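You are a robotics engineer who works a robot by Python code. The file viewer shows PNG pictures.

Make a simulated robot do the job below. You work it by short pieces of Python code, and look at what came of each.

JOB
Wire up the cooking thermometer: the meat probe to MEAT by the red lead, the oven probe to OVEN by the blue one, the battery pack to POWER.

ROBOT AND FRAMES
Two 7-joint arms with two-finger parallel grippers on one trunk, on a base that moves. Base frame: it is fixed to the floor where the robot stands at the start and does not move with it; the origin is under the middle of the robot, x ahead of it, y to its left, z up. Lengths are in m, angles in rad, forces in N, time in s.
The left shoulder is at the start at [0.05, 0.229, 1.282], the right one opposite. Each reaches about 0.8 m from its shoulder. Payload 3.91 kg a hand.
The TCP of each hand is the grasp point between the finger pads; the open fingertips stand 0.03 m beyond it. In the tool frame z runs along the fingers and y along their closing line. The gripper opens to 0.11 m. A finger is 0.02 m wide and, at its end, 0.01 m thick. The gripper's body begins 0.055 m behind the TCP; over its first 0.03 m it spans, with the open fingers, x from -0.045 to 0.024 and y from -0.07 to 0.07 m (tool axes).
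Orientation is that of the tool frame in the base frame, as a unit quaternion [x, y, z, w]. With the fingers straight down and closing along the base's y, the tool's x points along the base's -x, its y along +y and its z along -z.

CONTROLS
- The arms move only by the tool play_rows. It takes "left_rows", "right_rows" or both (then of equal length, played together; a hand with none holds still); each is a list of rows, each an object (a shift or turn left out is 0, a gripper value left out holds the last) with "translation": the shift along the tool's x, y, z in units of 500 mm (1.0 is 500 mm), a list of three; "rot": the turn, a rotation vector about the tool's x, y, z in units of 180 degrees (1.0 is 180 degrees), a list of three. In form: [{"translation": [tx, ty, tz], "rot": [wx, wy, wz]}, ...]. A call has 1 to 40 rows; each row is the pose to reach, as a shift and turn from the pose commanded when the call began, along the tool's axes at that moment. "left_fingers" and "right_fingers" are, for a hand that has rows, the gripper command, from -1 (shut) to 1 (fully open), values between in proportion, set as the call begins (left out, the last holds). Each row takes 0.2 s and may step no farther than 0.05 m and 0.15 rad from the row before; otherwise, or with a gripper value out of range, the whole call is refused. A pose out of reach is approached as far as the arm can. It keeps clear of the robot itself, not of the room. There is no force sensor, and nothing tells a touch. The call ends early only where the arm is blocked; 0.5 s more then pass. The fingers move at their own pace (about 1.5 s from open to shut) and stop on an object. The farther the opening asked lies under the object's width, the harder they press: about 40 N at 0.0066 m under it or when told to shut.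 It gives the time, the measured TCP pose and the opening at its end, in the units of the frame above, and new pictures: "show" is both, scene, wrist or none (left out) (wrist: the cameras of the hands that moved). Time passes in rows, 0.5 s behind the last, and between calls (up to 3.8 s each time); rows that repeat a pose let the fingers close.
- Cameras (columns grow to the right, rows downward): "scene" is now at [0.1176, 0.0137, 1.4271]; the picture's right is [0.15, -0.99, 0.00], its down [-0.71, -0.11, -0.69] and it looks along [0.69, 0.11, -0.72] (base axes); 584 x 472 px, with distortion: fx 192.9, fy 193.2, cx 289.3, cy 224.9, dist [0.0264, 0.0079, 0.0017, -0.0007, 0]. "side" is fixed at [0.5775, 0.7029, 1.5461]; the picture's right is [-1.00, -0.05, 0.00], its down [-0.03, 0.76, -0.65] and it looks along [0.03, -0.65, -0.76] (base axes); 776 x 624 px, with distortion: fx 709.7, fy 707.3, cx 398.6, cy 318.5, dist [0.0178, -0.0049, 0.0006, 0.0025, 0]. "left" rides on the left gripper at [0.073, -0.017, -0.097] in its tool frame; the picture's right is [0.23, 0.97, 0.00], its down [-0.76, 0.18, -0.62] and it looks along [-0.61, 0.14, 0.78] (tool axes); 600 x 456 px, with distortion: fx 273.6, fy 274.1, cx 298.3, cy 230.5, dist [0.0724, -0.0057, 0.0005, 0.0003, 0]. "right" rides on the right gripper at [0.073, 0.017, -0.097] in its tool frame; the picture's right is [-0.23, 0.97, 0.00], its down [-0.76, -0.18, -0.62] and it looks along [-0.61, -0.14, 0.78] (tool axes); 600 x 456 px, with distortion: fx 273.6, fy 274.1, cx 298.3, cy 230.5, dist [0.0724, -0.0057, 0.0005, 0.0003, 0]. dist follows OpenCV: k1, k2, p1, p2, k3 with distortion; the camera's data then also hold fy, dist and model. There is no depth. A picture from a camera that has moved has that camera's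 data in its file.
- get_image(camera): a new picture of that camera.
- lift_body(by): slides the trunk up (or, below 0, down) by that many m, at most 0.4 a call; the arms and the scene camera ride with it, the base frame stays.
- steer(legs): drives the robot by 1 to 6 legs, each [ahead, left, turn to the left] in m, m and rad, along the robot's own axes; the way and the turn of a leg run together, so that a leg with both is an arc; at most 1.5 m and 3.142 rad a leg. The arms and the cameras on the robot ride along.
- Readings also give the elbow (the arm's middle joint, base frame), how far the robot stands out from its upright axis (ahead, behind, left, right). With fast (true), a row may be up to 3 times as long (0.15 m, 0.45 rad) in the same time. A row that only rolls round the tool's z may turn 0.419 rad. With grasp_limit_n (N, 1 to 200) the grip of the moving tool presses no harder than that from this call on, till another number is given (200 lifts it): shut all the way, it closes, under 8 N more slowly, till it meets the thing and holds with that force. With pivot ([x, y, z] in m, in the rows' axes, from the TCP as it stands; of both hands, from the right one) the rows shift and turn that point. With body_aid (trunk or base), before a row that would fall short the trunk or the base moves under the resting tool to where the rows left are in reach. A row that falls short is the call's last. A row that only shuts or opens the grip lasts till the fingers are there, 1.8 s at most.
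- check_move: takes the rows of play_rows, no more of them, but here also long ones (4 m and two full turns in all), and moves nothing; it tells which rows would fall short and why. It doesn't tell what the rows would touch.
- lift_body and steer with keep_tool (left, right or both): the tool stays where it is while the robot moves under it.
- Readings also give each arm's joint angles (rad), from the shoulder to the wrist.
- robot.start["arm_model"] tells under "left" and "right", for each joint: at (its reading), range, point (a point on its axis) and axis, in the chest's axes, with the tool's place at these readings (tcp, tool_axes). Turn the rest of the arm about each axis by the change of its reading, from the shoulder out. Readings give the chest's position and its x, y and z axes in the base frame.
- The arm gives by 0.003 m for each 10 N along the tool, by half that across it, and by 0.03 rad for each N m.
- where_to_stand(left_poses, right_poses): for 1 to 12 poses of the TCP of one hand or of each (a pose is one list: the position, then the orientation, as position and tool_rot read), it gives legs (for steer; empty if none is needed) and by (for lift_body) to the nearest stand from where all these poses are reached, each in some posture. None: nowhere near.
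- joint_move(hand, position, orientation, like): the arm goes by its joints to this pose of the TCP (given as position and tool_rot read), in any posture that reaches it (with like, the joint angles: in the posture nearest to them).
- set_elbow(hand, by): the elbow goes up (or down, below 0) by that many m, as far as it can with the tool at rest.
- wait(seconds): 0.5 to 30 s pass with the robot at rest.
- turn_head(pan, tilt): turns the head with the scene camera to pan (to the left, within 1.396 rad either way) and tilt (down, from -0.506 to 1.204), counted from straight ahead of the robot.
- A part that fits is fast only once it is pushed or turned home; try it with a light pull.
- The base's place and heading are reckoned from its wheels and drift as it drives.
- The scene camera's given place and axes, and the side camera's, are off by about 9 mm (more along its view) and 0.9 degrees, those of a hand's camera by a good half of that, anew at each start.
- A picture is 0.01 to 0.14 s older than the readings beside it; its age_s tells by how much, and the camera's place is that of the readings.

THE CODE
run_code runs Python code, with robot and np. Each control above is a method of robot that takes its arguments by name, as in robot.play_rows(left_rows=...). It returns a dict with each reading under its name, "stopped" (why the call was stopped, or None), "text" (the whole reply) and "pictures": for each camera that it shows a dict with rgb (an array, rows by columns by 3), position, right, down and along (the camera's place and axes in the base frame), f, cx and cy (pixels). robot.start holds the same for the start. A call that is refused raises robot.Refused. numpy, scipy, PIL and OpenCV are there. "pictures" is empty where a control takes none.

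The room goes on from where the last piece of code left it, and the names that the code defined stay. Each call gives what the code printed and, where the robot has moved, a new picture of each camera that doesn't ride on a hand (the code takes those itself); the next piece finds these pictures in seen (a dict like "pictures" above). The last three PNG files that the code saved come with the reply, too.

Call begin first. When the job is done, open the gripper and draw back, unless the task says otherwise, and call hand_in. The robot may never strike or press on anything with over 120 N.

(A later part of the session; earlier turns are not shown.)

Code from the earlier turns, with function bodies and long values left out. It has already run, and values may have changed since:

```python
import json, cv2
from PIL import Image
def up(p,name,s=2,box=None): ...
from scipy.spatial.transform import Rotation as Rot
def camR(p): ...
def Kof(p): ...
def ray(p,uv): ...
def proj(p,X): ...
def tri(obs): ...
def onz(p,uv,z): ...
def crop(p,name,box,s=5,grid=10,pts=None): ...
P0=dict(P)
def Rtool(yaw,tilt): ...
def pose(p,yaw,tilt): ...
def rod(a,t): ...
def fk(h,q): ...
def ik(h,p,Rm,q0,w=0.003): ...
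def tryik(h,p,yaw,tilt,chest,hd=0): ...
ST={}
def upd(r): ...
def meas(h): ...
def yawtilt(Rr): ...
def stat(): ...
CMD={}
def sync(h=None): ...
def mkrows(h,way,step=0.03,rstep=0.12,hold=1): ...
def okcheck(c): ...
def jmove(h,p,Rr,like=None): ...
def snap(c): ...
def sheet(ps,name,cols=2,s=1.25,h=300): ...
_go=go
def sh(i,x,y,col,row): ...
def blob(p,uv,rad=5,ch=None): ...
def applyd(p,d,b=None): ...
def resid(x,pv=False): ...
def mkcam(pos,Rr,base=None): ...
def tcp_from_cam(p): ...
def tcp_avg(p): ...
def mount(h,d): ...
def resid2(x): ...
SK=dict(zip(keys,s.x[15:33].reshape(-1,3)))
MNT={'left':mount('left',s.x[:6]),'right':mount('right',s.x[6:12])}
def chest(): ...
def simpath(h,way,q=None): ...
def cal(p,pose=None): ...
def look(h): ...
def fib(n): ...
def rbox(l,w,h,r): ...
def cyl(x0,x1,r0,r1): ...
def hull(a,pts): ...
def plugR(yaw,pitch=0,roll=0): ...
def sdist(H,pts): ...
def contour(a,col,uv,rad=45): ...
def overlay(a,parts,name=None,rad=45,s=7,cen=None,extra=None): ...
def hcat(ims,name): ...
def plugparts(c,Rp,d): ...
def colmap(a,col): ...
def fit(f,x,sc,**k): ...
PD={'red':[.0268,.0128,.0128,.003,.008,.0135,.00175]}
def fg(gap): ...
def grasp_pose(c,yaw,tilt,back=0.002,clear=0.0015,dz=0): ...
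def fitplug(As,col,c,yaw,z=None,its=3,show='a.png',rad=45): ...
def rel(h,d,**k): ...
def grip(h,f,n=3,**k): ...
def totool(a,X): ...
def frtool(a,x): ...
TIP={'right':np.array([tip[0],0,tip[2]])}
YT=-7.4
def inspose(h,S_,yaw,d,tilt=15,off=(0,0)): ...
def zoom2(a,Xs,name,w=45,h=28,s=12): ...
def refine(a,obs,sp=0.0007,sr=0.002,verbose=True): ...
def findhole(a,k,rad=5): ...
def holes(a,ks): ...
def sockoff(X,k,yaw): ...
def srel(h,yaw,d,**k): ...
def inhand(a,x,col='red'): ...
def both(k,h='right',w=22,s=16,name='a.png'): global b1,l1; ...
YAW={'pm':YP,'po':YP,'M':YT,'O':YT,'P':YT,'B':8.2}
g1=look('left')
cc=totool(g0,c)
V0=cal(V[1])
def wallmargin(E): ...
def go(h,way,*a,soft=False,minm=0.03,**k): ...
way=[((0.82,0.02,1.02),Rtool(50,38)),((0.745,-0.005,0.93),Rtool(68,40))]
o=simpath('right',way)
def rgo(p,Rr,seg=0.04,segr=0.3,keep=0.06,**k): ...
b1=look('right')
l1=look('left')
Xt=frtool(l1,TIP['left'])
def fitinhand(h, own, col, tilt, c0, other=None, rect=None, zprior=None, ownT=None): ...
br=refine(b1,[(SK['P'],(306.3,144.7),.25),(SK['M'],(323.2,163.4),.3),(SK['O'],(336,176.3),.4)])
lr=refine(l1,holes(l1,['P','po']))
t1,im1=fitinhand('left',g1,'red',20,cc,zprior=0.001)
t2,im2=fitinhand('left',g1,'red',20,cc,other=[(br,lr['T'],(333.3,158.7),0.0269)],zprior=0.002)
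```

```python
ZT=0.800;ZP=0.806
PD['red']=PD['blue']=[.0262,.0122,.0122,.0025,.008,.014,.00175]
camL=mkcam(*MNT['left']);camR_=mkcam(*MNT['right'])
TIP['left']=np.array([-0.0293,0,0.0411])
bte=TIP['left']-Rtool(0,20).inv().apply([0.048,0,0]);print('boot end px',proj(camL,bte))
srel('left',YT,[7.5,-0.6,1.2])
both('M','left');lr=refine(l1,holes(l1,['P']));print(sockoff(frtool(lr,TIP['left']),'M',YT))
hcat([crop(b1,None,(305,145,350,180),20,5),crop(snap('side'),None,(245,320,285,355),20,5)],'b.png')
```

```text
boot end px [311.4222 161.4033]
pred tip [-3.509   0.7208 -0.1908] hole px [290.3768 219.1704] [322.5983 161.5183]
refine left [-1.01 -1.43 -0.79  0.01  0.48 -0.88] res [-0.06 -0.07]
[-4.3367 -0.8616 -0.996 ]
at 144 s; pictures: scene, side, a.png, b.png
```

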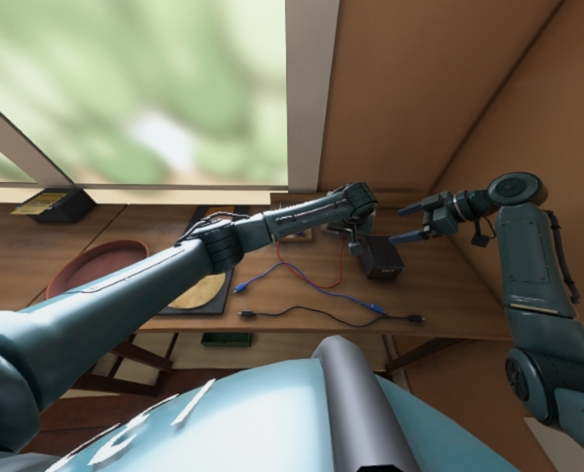

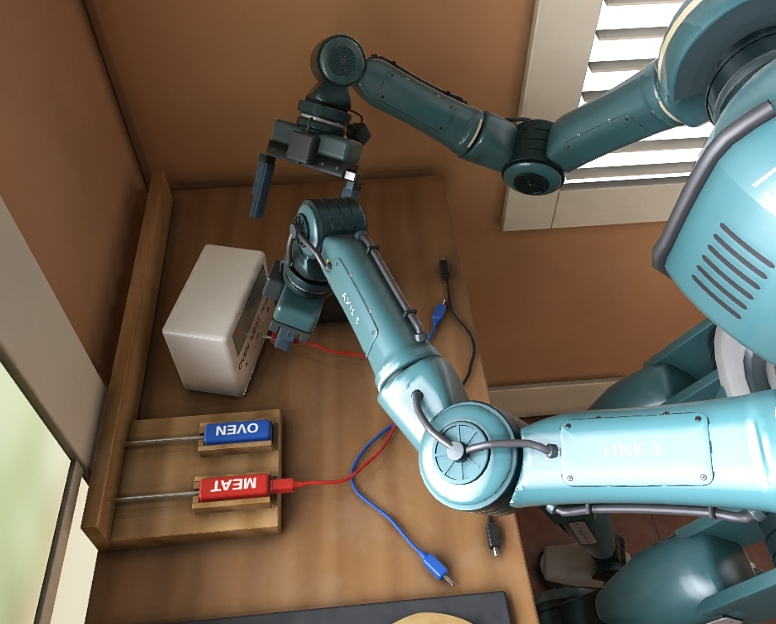

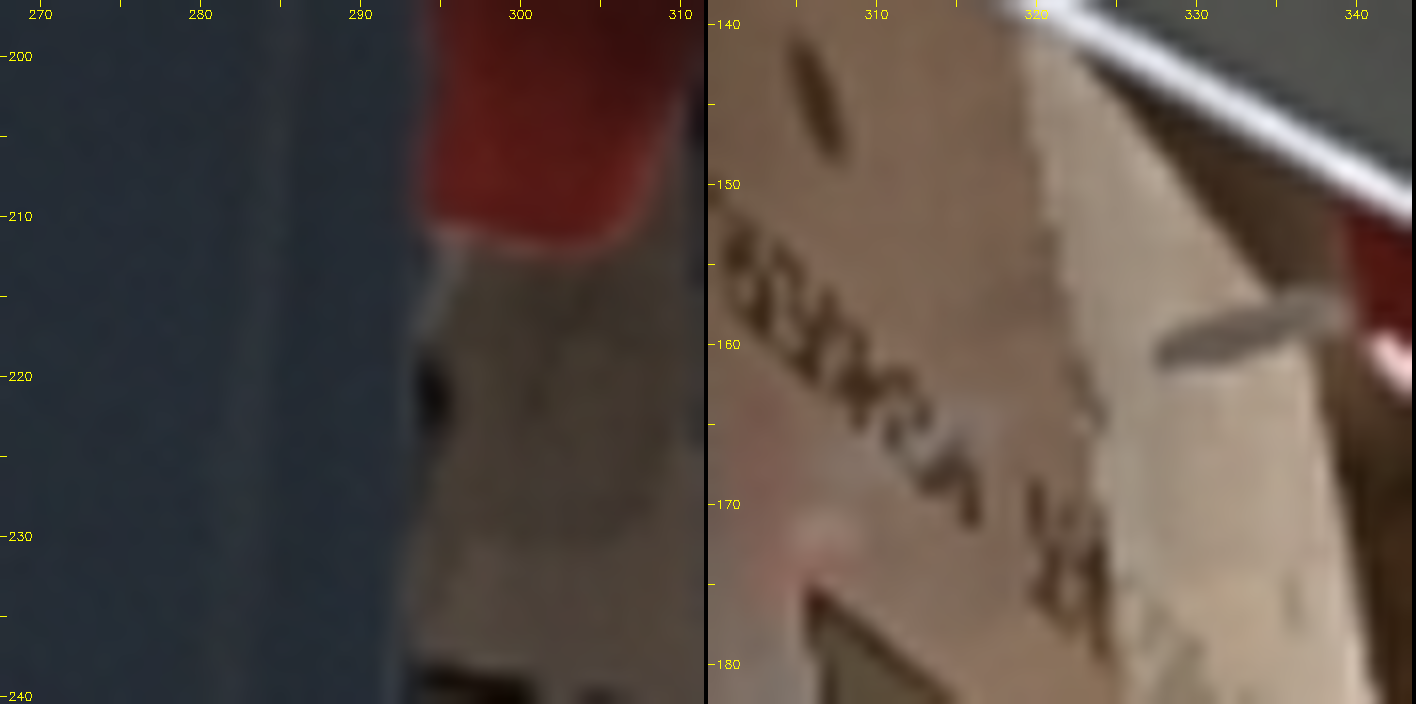

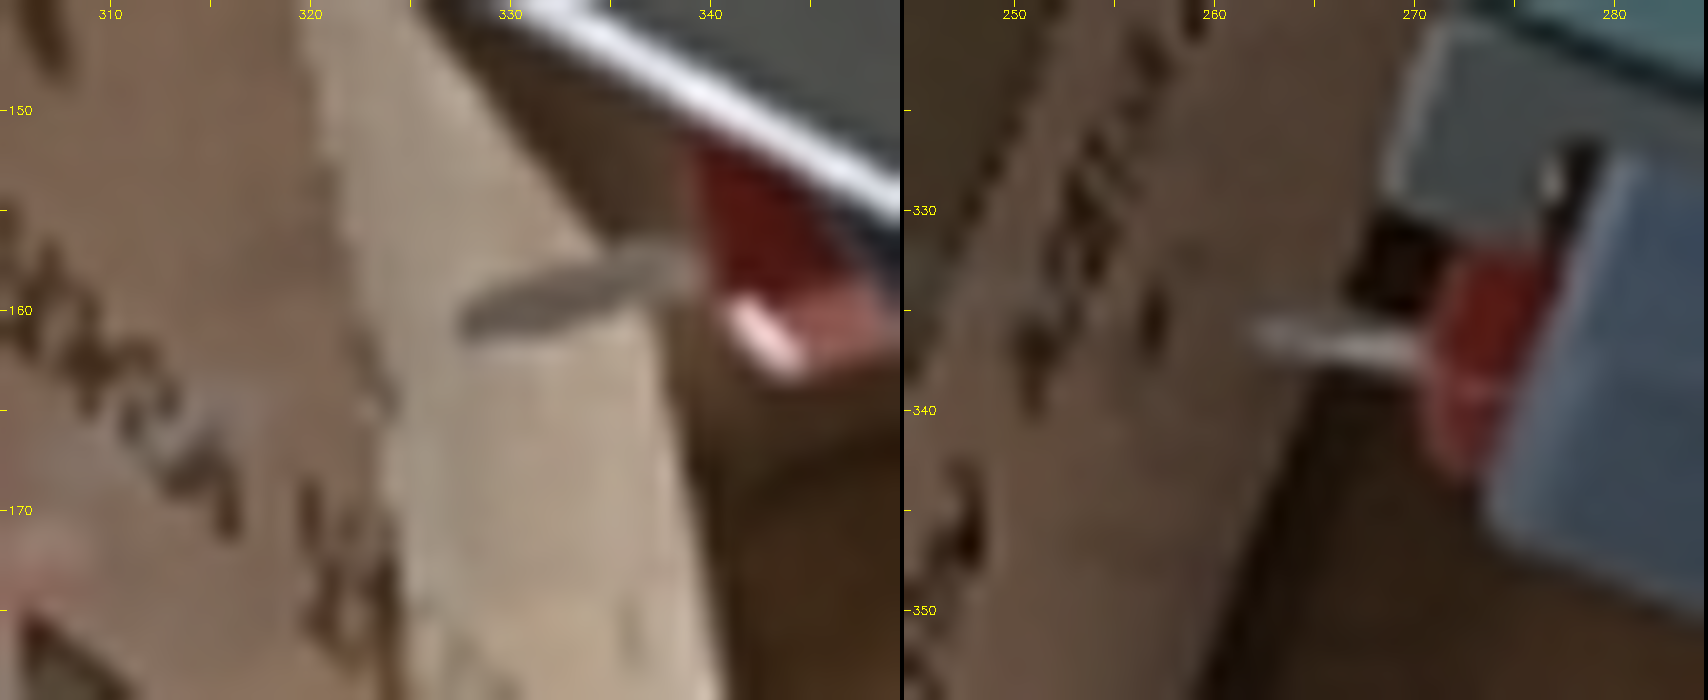

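```python
def tri3(k,name='a.png'):
    both(k,'left',name=None if False else 'tmp.png')
    sd=snap('side');ims=[]
    u,v=proj(l1,SK[k]);ims.append(crop(l1,None,(u-12,v-18,u+16,v+14),18,5))
    u,v=proj(b1,SK[k]);ims.append(crop(b1,None,(u-10,v-16,u+22,v+16),18,5))
    u,v=SIDEPX[k];ims.append(crop(sd,None,(u-10,v-16,u+20,v+16),18,5))
    ims=[np.clip(255*(i/255.)**0.7,0,255).astype(np.uint8) for i in ims]
    hcat(ims,name)
    import os;os.remove('tmp.png')
    print('defl',plugR(YAW[k]).inv().apply(l1['T'][0]-CMD['left'][0])*1000,yawtilt(l1['T'][1]))
SIDEPX={'M':(257,335.5),'O':(246,364),'P':(267.5,309)}
srel('left',YT,[2,1.0,1.0]);tri3('M')
lr=refine(l1,holes(l1,['P']));print(sockoff(frtool(lr,TIP['left']),'M',YT))
```

```text
pred tip [-1.323   2.0887  0.6524] hole px [289.0312 215.8087] [322.5909 161.5108]
defl [ 1.543   1.6089 -0.6138] [-7.24 20.18 -0.07]
refine left [-0.79 -1.86 -0.22 -0.35  0.25 -0.89] res [-0.09 -0.04]
[-1.8674  0.0913  0.4252]
at 145 s; pictures: scene, side, a.png
```

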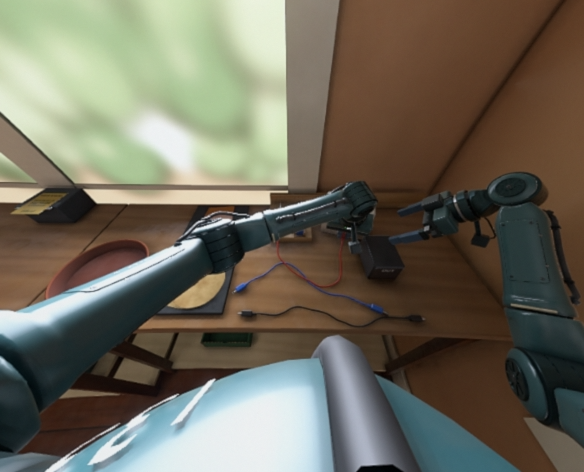

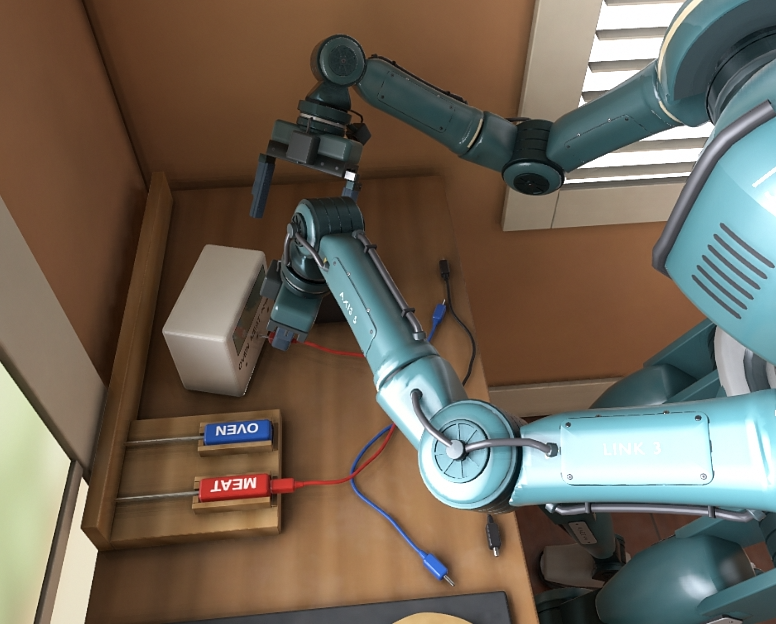

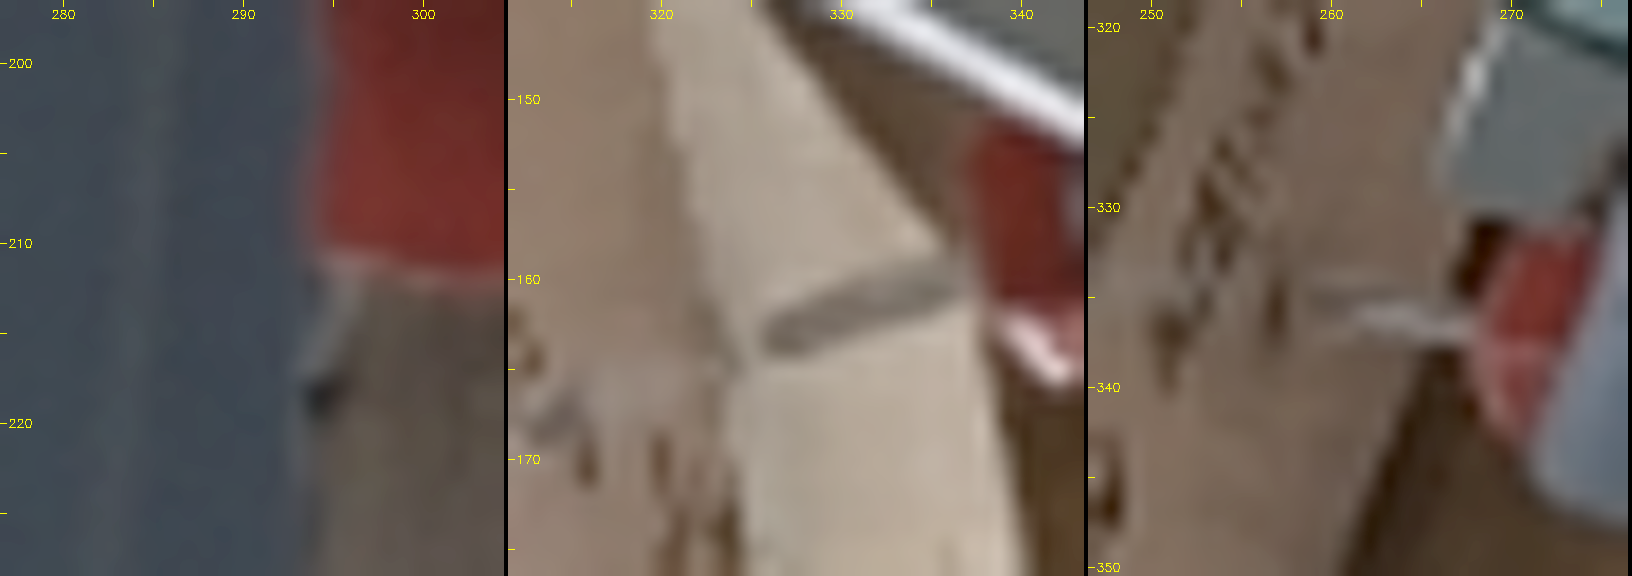

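```python
srel('left',YT,[0.3,0,-0.8],hold=1)
srel('left',YT,[6,0,0],step=0.002);tri3('M')
lr=refine(l1,holes(l1,['P']));print(sockoff(frtool(lr,TIP['left']),'M',YT));print(blob(b1,(306.3,144.7),6))
```

```text
pred tip [ 3.8543  2.276  -1.6812] hole px [289.8692 214.2815] [322.5032 161.4634]
defl [ 0.4614  1.6593 -2.0881] [-7.12 20.1   0.02]
refine left [-0.5  -2.08  0.3  -0.58  0.03 -0.75] res [-0.1  -0.01]
[ 3.628   0.0966 -1.3809]
(array([306.1275, 144.7077]), np.float64(1.9544100476116795))
at 146 s; pictures: scene, side, a.png
```

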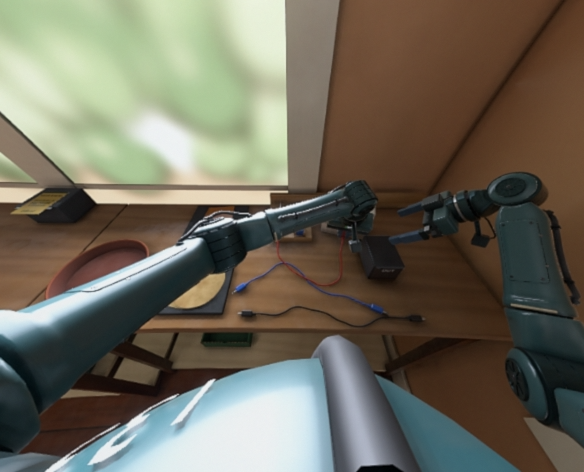

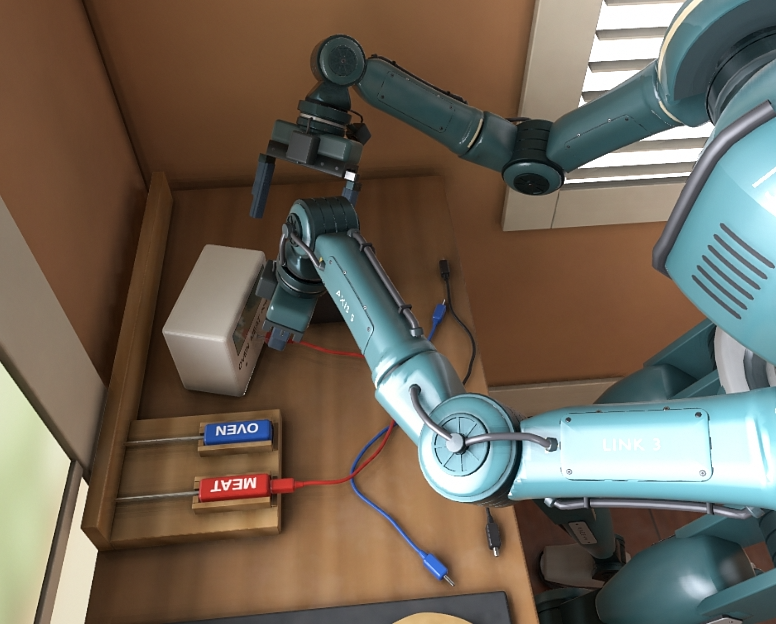

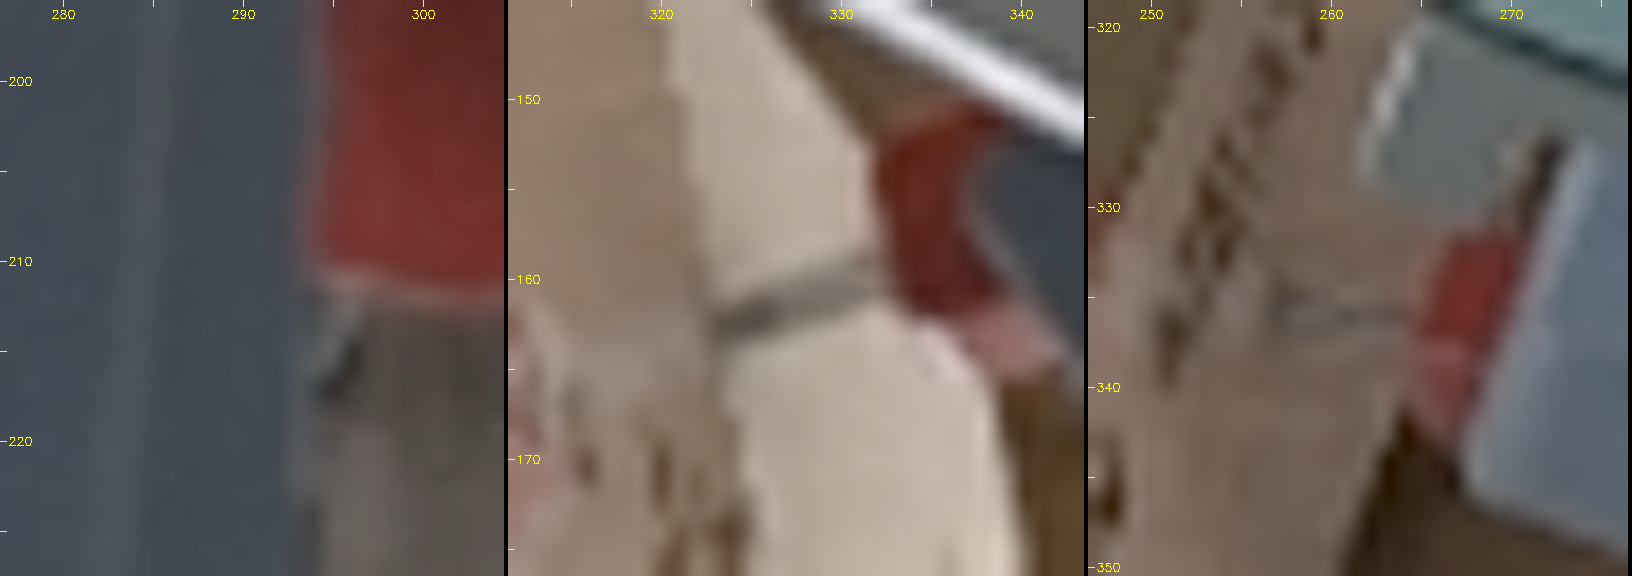

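```python
srel('left',YT,[6,0,0.3],step=0.002);tri3('M')
lr=refine(l1,holes(l1,['P']));print(sockoff(frtool(lr,TIP['left']),'M',YT));print(blob(b1,(306.3,144.7),6))
```

```text
pred tip [ 8.3263  1.1629 -1.2535] hole px [293.1396 209.9227] [322.3935 161.3865]
defl [-0.9853  0.5549 -1.8418] [-7.12 19.94  0.01]
refine left [-0.37 -1.01 -0.02 -0.22  0.09 -0.37] res [-0.04 -0.01]
[ 8.0912  0.0937 -1.2724]
(array([305.9437, 144.5498]), np.float64(2.0189440139362698))
at 147 s; pictures: scene, side, a.png
```

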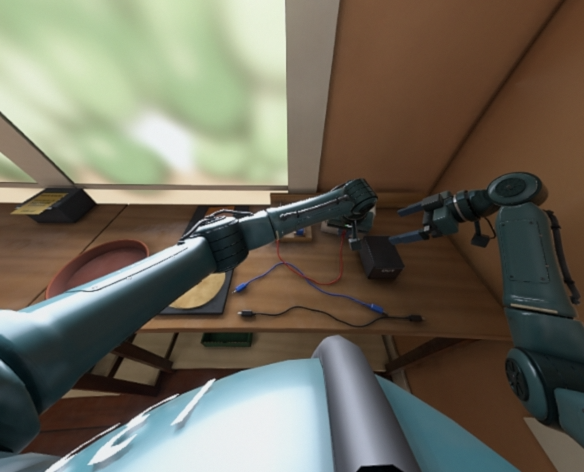

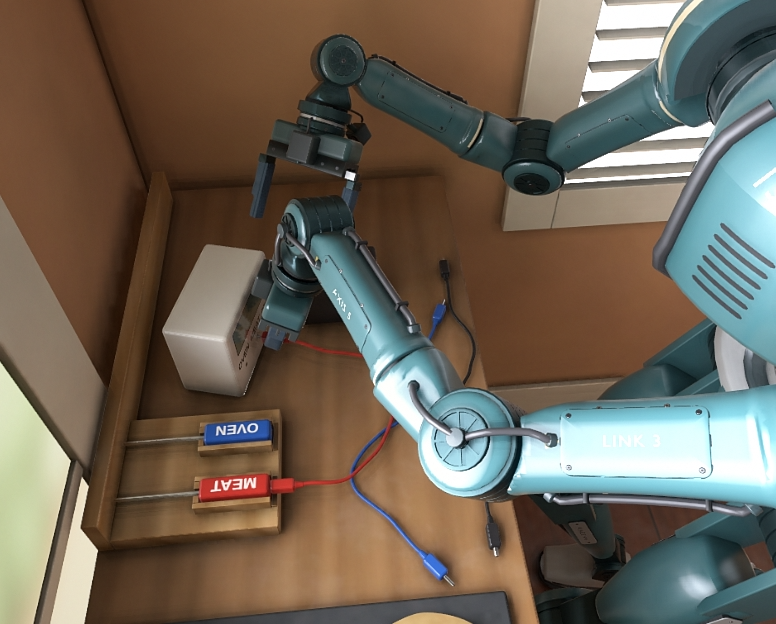

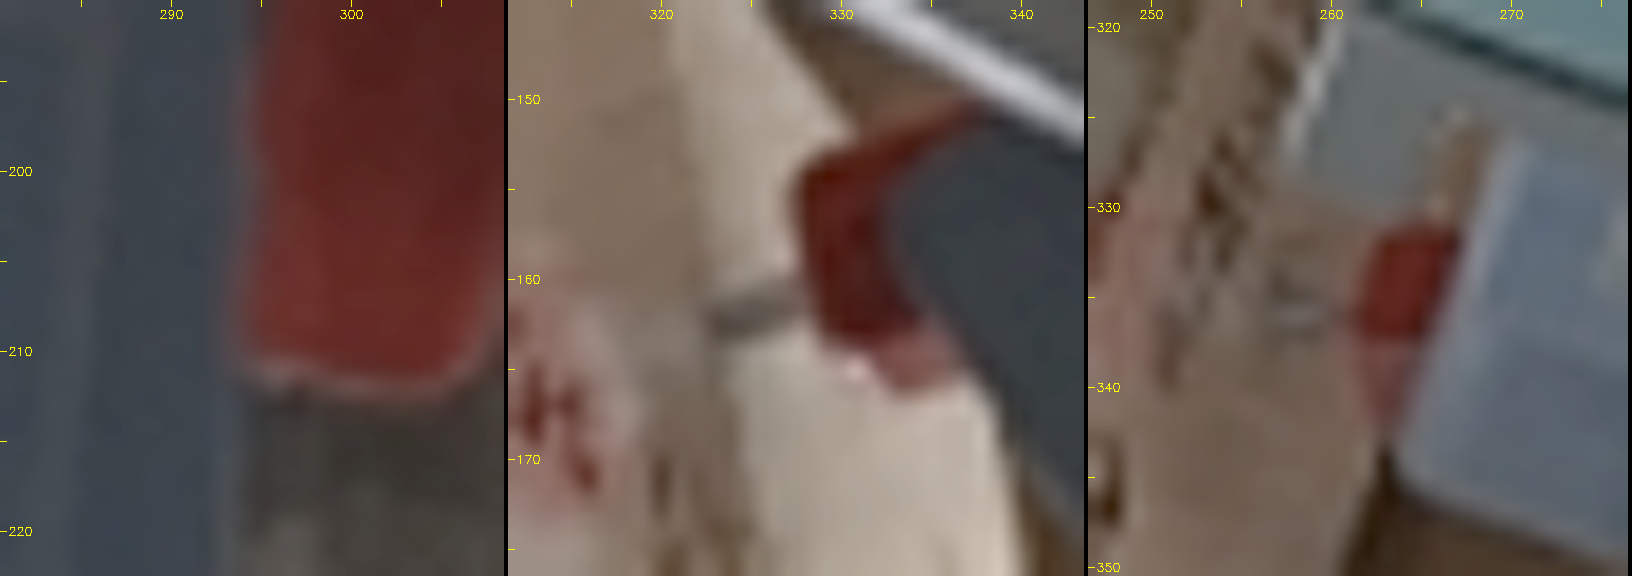

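```python
def thermo_shift():
    s=snap('side');a=cv2.cvtColor(P0['side']['rgb'],cv2.COLOR_RGB2GRAY).astype(np.float32);b=cv2.cvtColor(s['rgb'],cv2.COLOR_RGB2GRAY).astype(np.float32)
    o=[]
    for box in[(155,315,185,350),(195,236,222,262),(175,375,250,402)]:
        x0,y0,x1,y1=box;W=np.array([[1,0,x0],[0,1,y0]],np.float32)
        try:
            cc_,W=cv2.findTransformECC(a[y0:y1,x0:x1],b,W,cv2.MOTION_TRANSLATION,(3,60,1e-5),None,3);o.append(np.round(W[:,2]-[x0,y0],2).tolist())
        except Exception as e:o.append(None)
    return o
srel('left',YT,[4,0,0.5],step=0.002);tri3('M')
lr=refine(l1,holes(l1,['P']));print(sockoff(frtool(lr,TIP['left']),'M',YT));print(blob(b1,(306.3,144.7),6),thermo_shift())
```

```text
pred tip [13.2515  1.0179 -1.1338] hole px [294.9785 204.9632] [322.4251 161.4782]
defl [ 0.0475  0.5483 -2.066 ] [-7.31 19.72  0.01]
refine left [-1.81 -1.08 -1.86  0.52  0.74 -0.93] res [-0.03 -0.12]
[11.5699 -0.3085 -3.0241]
(array([302.7399, 145.0282]), np.float64(2.92557672294384)) [[-1.06, -0.39], [-2.26, -0.43], [-1.32, -0.61]]
at 149 s; pictures: scene, side, a.png
```

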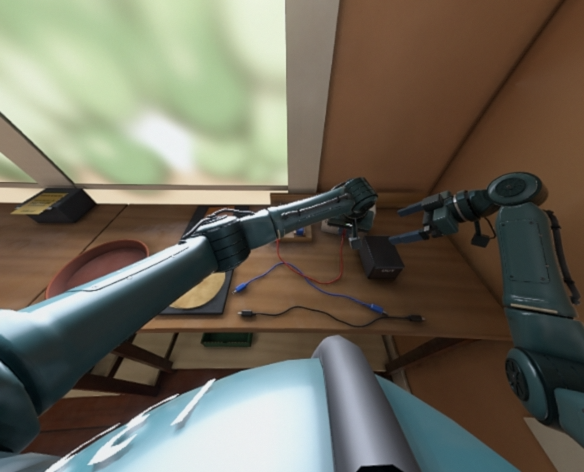

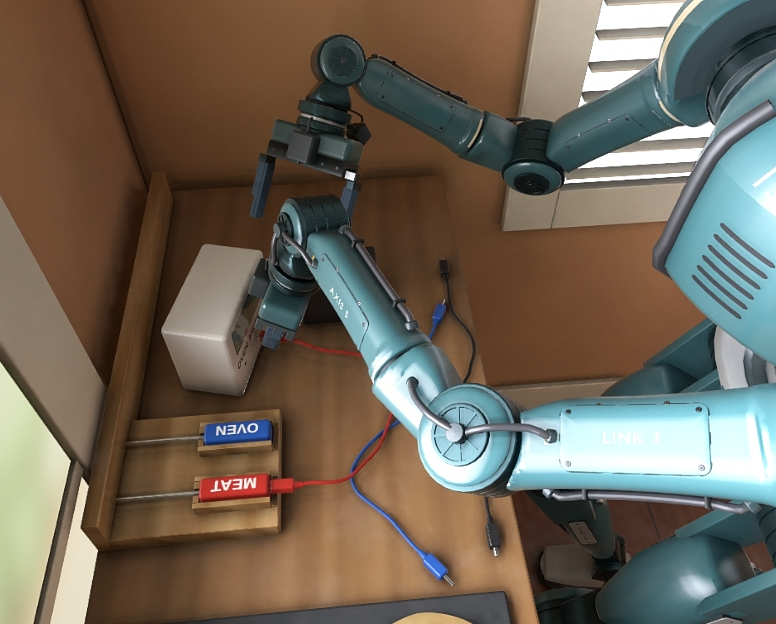

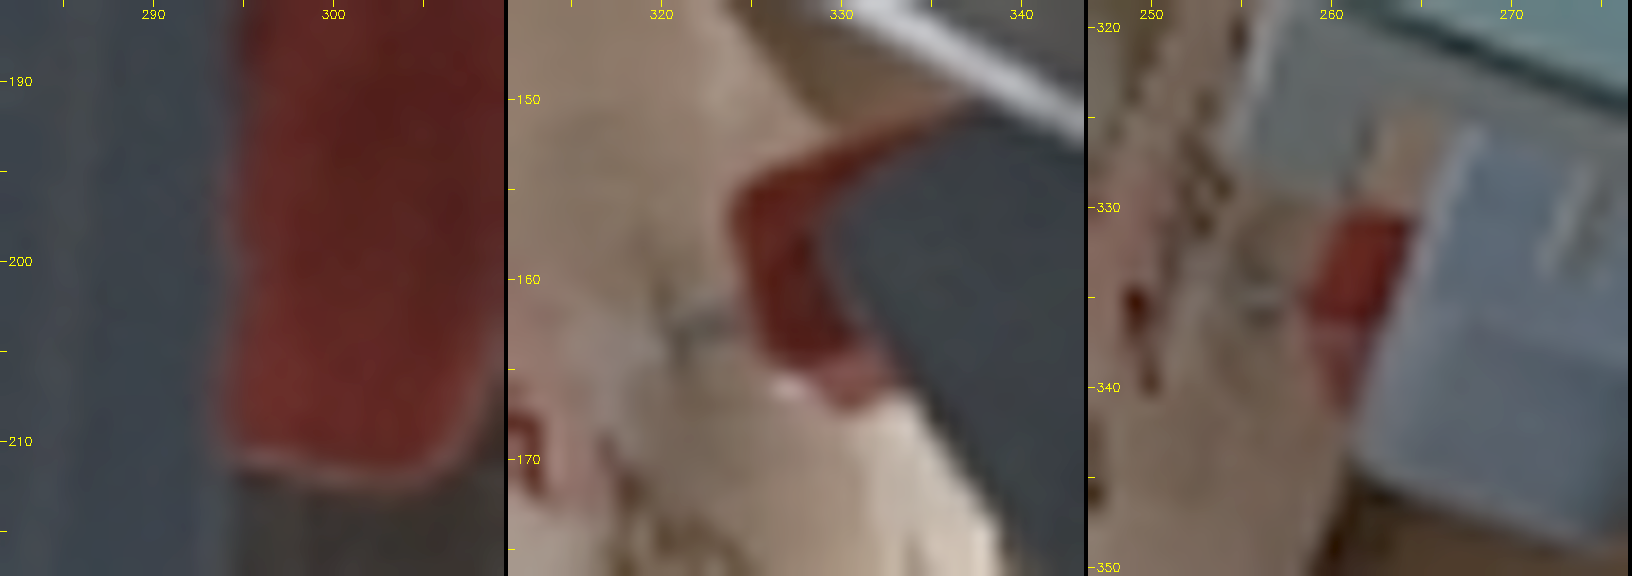

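```python
srel('left',YT,[-1.5,0,0],hold=1)
b1=look('right')
def thermo(c,yaw,dims=(0.075,0.15,0.12),r=0.005): return np.array([c[0],c[1],ZT+dims[2]/2])+plugR(yaw).apply(rbox(*dims,r))
def edges(a,c,yaw,dims,im,x0,y0,s):
    P_=np.array([[i,j,k] for i in(-.5,.5) for j in(-.5,.5) for k in(0,1)])*dims;W=np.array([c[0],c[1],ZT])+plugR(yaw).apply(P_)
    for i in range(8):
        for j in range(i):
            if (P_[i]!=P_[j]).sum()==1:
                q=(proj(a,np.linspace(W[i],W[j],12))-[x0,y0]+.5)*s-.5;cv2.polylines(im,[np.round(q*16).astype(np.int32)],False,(0,255,0),1,cv2.LINE_AA,4)
def showbox(a,c,yaw,dims,box,s=4):
    im=crop(a,None,box,s);edges(a,c,yaw,np.array(dims),im,max(box[0],0),max(box[1],0),s);return im
c=SK['M']+plugR(YT).apply([0.0375,0,0])
hcat([showbox(br,c,YT,(0.075,0.15,0.12),(200,80,370,270)),showbox(V0,c,YT,(0.075,0.15,0.12),(225,30,425,210))],'a.png')
```

```text
at 149 s; pictures: scene, side, a.png
```

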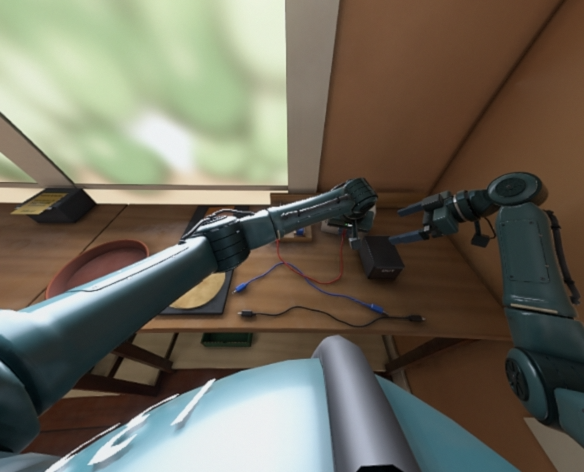

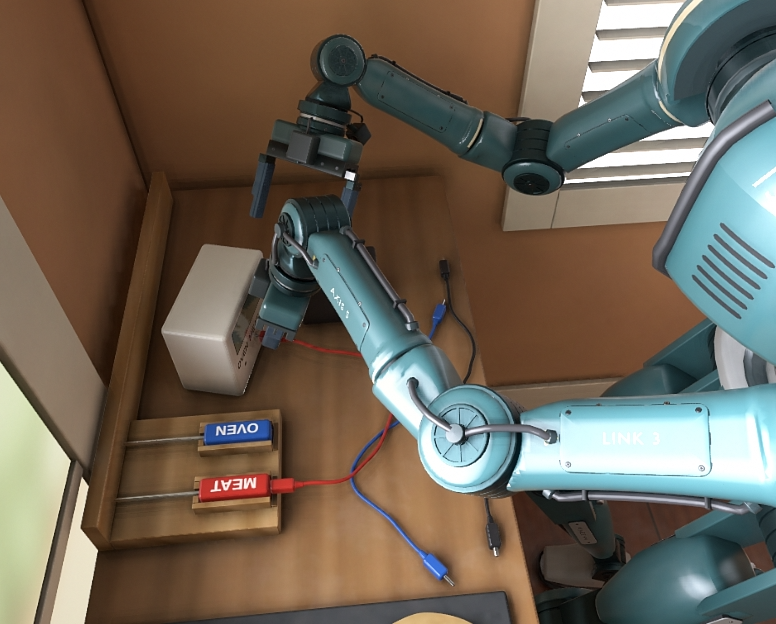

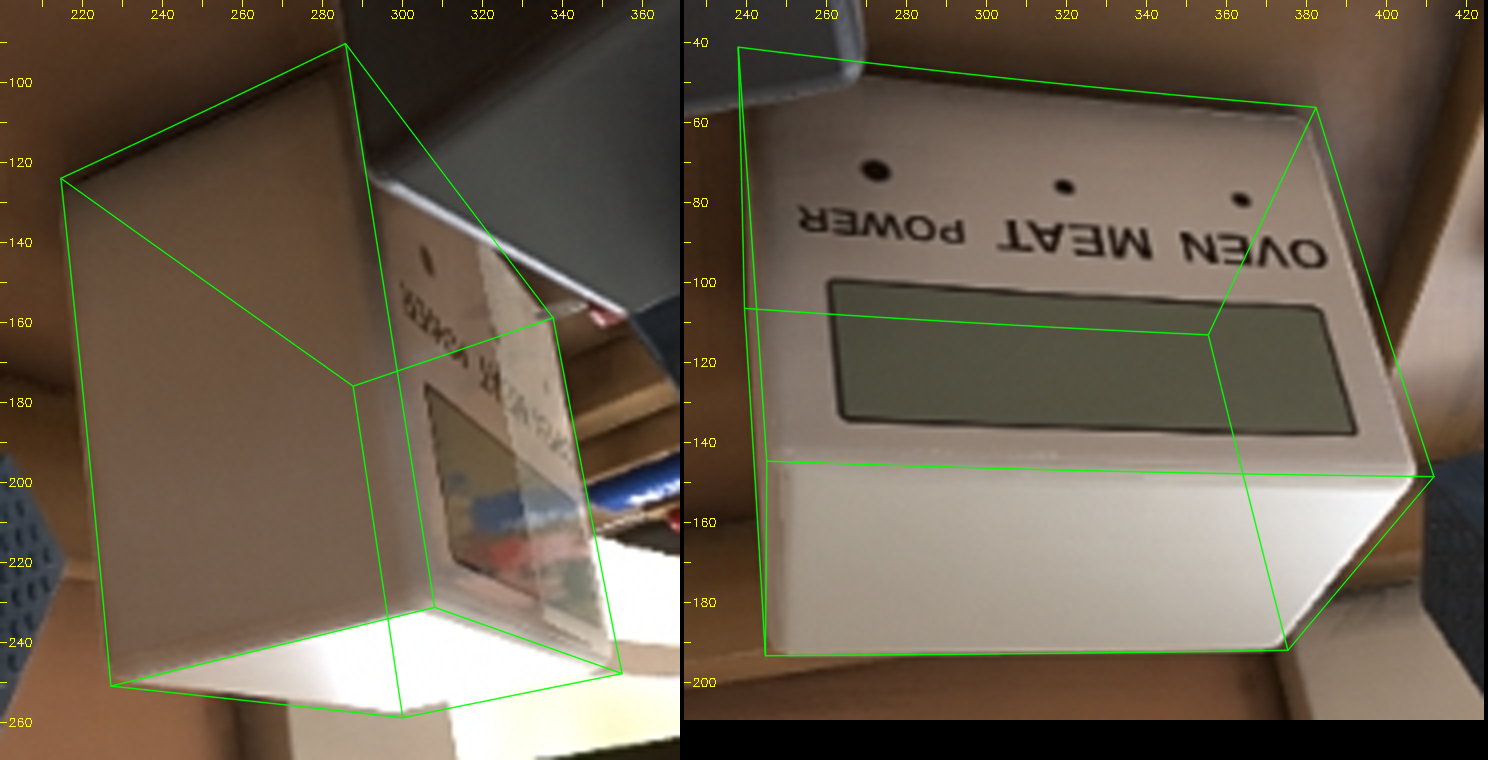

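```python
YT2=-6.8;M2=SK['M']+plugR(YT).apply([0.0024,0,0])
def holdpose(Mc,yaw,back=0,y=-0.062,z=0.885,tilt=55):
    Rr=Rtool(yaw+90,tilt);p=np.array([Mc[0],Mc[1],z])+plugR(yaw).apply([0.04,y,0]);return p-Rr.apply([0,0,back]),Rr
p,Rr=holdpose(M2,YT2,0.06);print(p)
rgo(p,Rr,fingers=fg(0.1));b1=look('right')
c2=M2+plugR(YT2).apply([0.04,0,0])
Image.fromarray(showbox(b1,c2,YT2,(0.08,0.15,0.12),(100,0,500,300),3)).save('a.png')
print(robot.check_move(right_rows=mkrows('right',[holdpose(M2,YT2)])[0])['text'])
```

```text
[0.8187 0.0217 0.9194]
elbow [0.5084, -0.0841, 1.0116] 0.108
every row is in reach
at 151 s; pictures: scene, side, a.png
```

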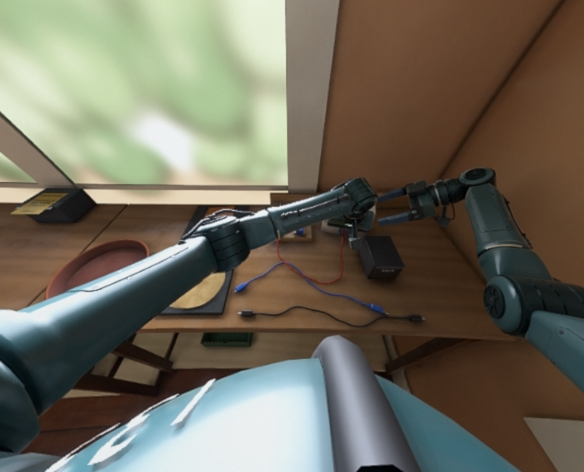

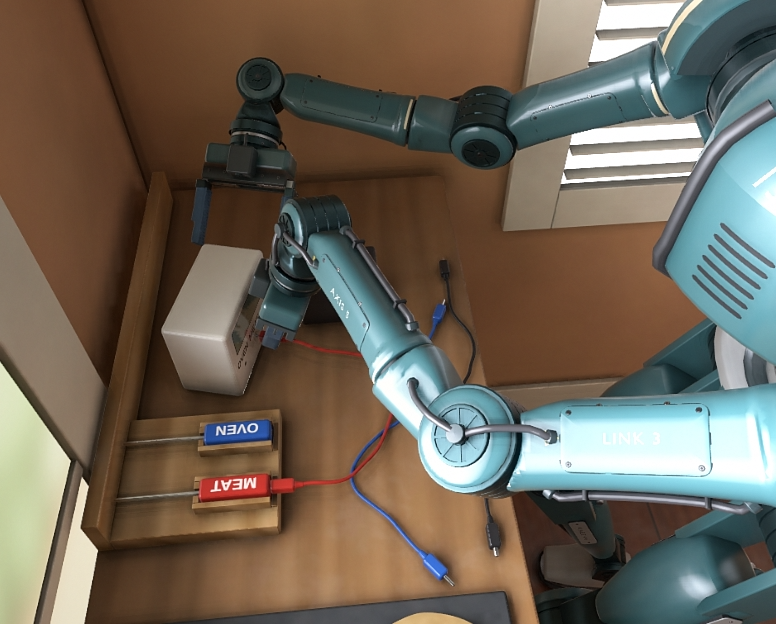

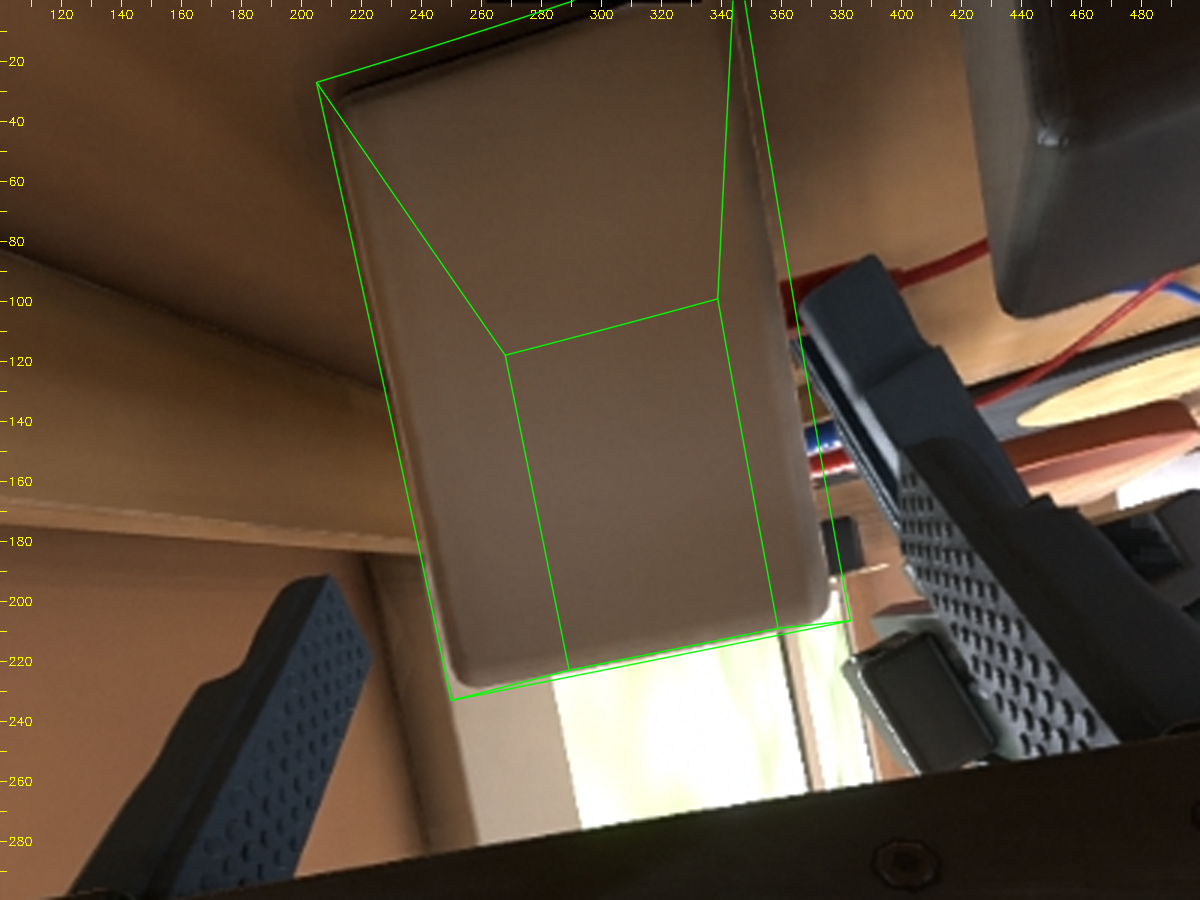

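```python
M2=M2+plugR(YT).apply([0.0006,0,0])
go('right',holdpose(M2,YT2),step=0.008,hold=2);print(thermo_shift())
print(grip('right',-1,6,grasp_limit_n=25),thermo_shift());stat()
b1=look('right');l1=look('left');up(b1,'r.png',1.5);up(l1,'l.png',1.5)
```

```text
[[-1.08, -0.38], [-2.14, -0.28], [-1.45, -0.64]]
0.08 [[-1.65, -0.36], [-3.43, -0.09], [-1.65, -0.67]]
left [0.7625 0.1411 0.8642] [-7.37 20.09 -0.21] gap 0.0116 q [1.084, -0.131, -1.218, 1.009, 0.668, -1.412, 0.915] elb [0.5288, 0.3983, 1.0343]
right [0.8261 0.0708 0.8841] [83.55 55.    0.25] gap 0.08 q [0.918, 0.188, -0.099, 0.688, 1.152, -1.567, -1.522] elb [0.5115, -0.0547, 1.0037]
t 155.1 base [0.2103, 0.2284, 0.001] chest [0.2047, 0.2272, 1.1727] out [0.676, 0.295, 0.295, 0.364]
at 155 s; pictures: scene, side, r.png, l.png
```

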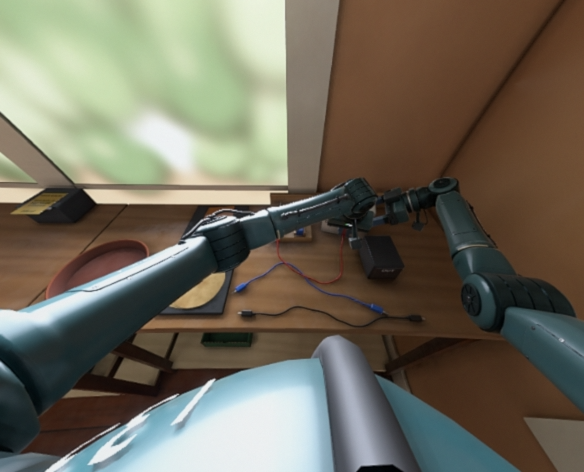

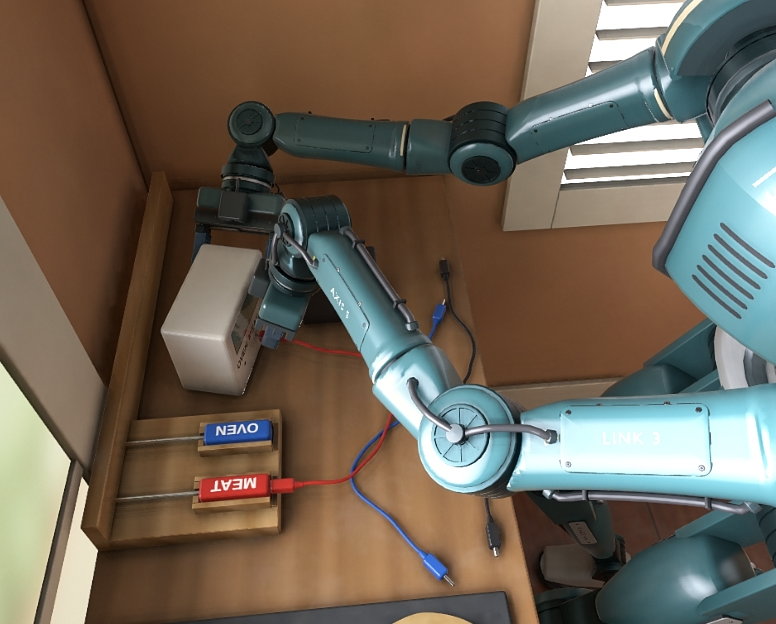

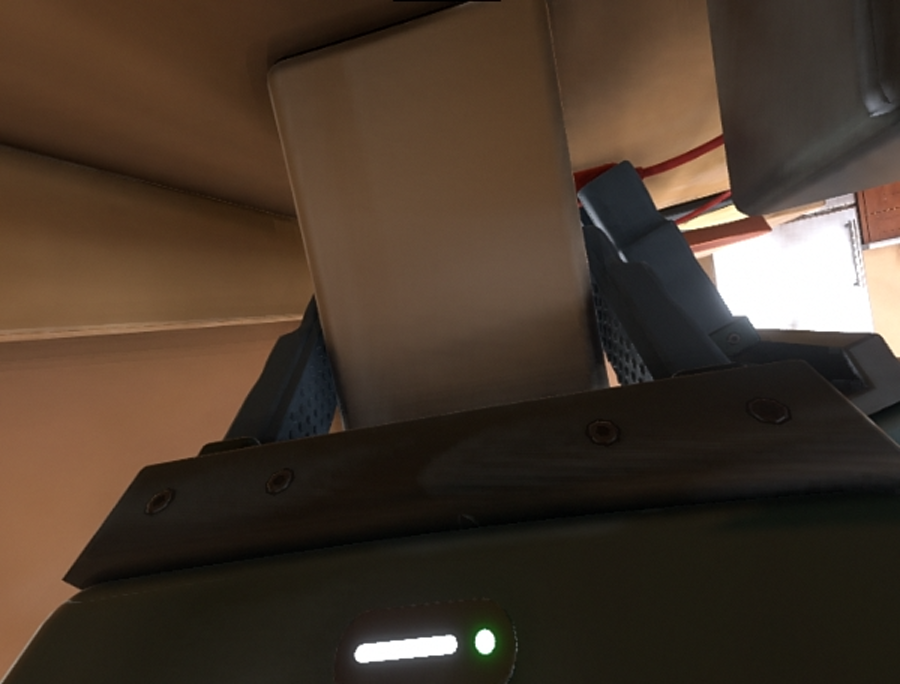

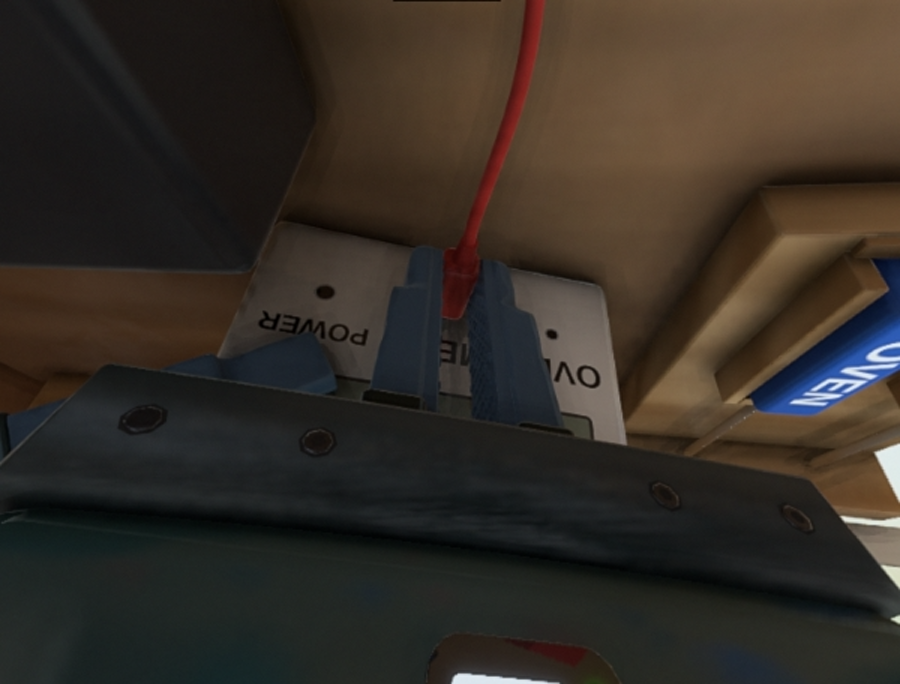

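```python
def reldepth(k,guess,h='left',a=None,verbose=False):
    a=a or look(h);obs=[];new={}
    for n,uv in guess.items():
        w=np.array(uv,float)
        g=cv2.GaussianBlur(a['rgb'].max(2).astype(np.float32),(0,0),1.5);x,y=int(round(w[0])),int(round(w[1]));pat=g[y-6:y+7,x-6:x+7];iy,ix=np.unravel_index(pat.argmin(),pat.shape);w=np.array([x-6+ix,y-6+iy],float)
        for _ in range(2): w,rd=blob(a,w,8 if n=='P' else 6)
        new[n]=w;obs.append((SK[n],w,0.1))
    r=refine(a,obs,sp=0.01,sr=np.array([0.004,0.004,0.02]),verbose=verbose);guess.update(new)
    off=sockoff(frtool(r,TIP[h]),k,YAW[k])
    print('depth/lat/z',np.round(off,2),'relyaw',round(yawtilt(r['T'][1])[0]-YAW[k],2),'defl',np.round(plugR(YAW[k]).inv().apply(a['T'][0]-CMD[h][0])*1000,1),'tilt',yawtilt(a['T'][1]),{n:np.round(w,1).tolist() for n,w in new.items()})
    return a
G={'P':(217,195),'O':(368,223)}
reldepth('M',G)
for i in range(3):
    srel('left',YT2,[3,0,0],step=0.0015);l1=reldepth('M',G);print(thermo_shift())
crop(l1,'a.png',(190,160,400,260),6);crop(snap('side'),'b.png',(225,300,305,370),12,5)
```

```text
depth/lat/z [ 8.69  0.31 -0.65] relyaw -0.9 defl [ 1.2  0.8 -1.6] tilt [-7.28 20.11 -0.12] {'P': [216.3, 194.3], 'O': [367.4, 222.5]}
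depth/lat/z [ 8.69  0.29 -0.59] relyaw -0.41 defl [-0.2  1.6 -1.7] tilt [-7.35 19.9  -0.04] {'P': [216.4, 193.9], 'O': [367.3, 222.7]}
[[-3.17, -0.52], [-4.09, -0.14], [-3.33, -0.61]]
depth/lat/z [ 9.16  0.29 -0.6 ] relyaw 0.23 defl [-1.3  0.1 -1.6] tilt [-7.2  19.46  0.1 ] {'P': [216.5, 192.9], 'O': [367.4, 222.5]}
[[-4.33, -1.29], [-4.42, -0.71], [-4.51, -1.24]]
depth/lat/z [10.55  0.3  -0.52] relyaw 0.37 defl [-1.4  0.7 -1. ] tilt [-7.22 19.45 -0.09] {'P': [216.5, 190.9], 'O': [368.3, 221.5]}
[[-5.41, -1.9], [-5.1, -1.07], [-5.75, -1.65]]
at 158 s; pictures: scene, side, a.png, b.png
```

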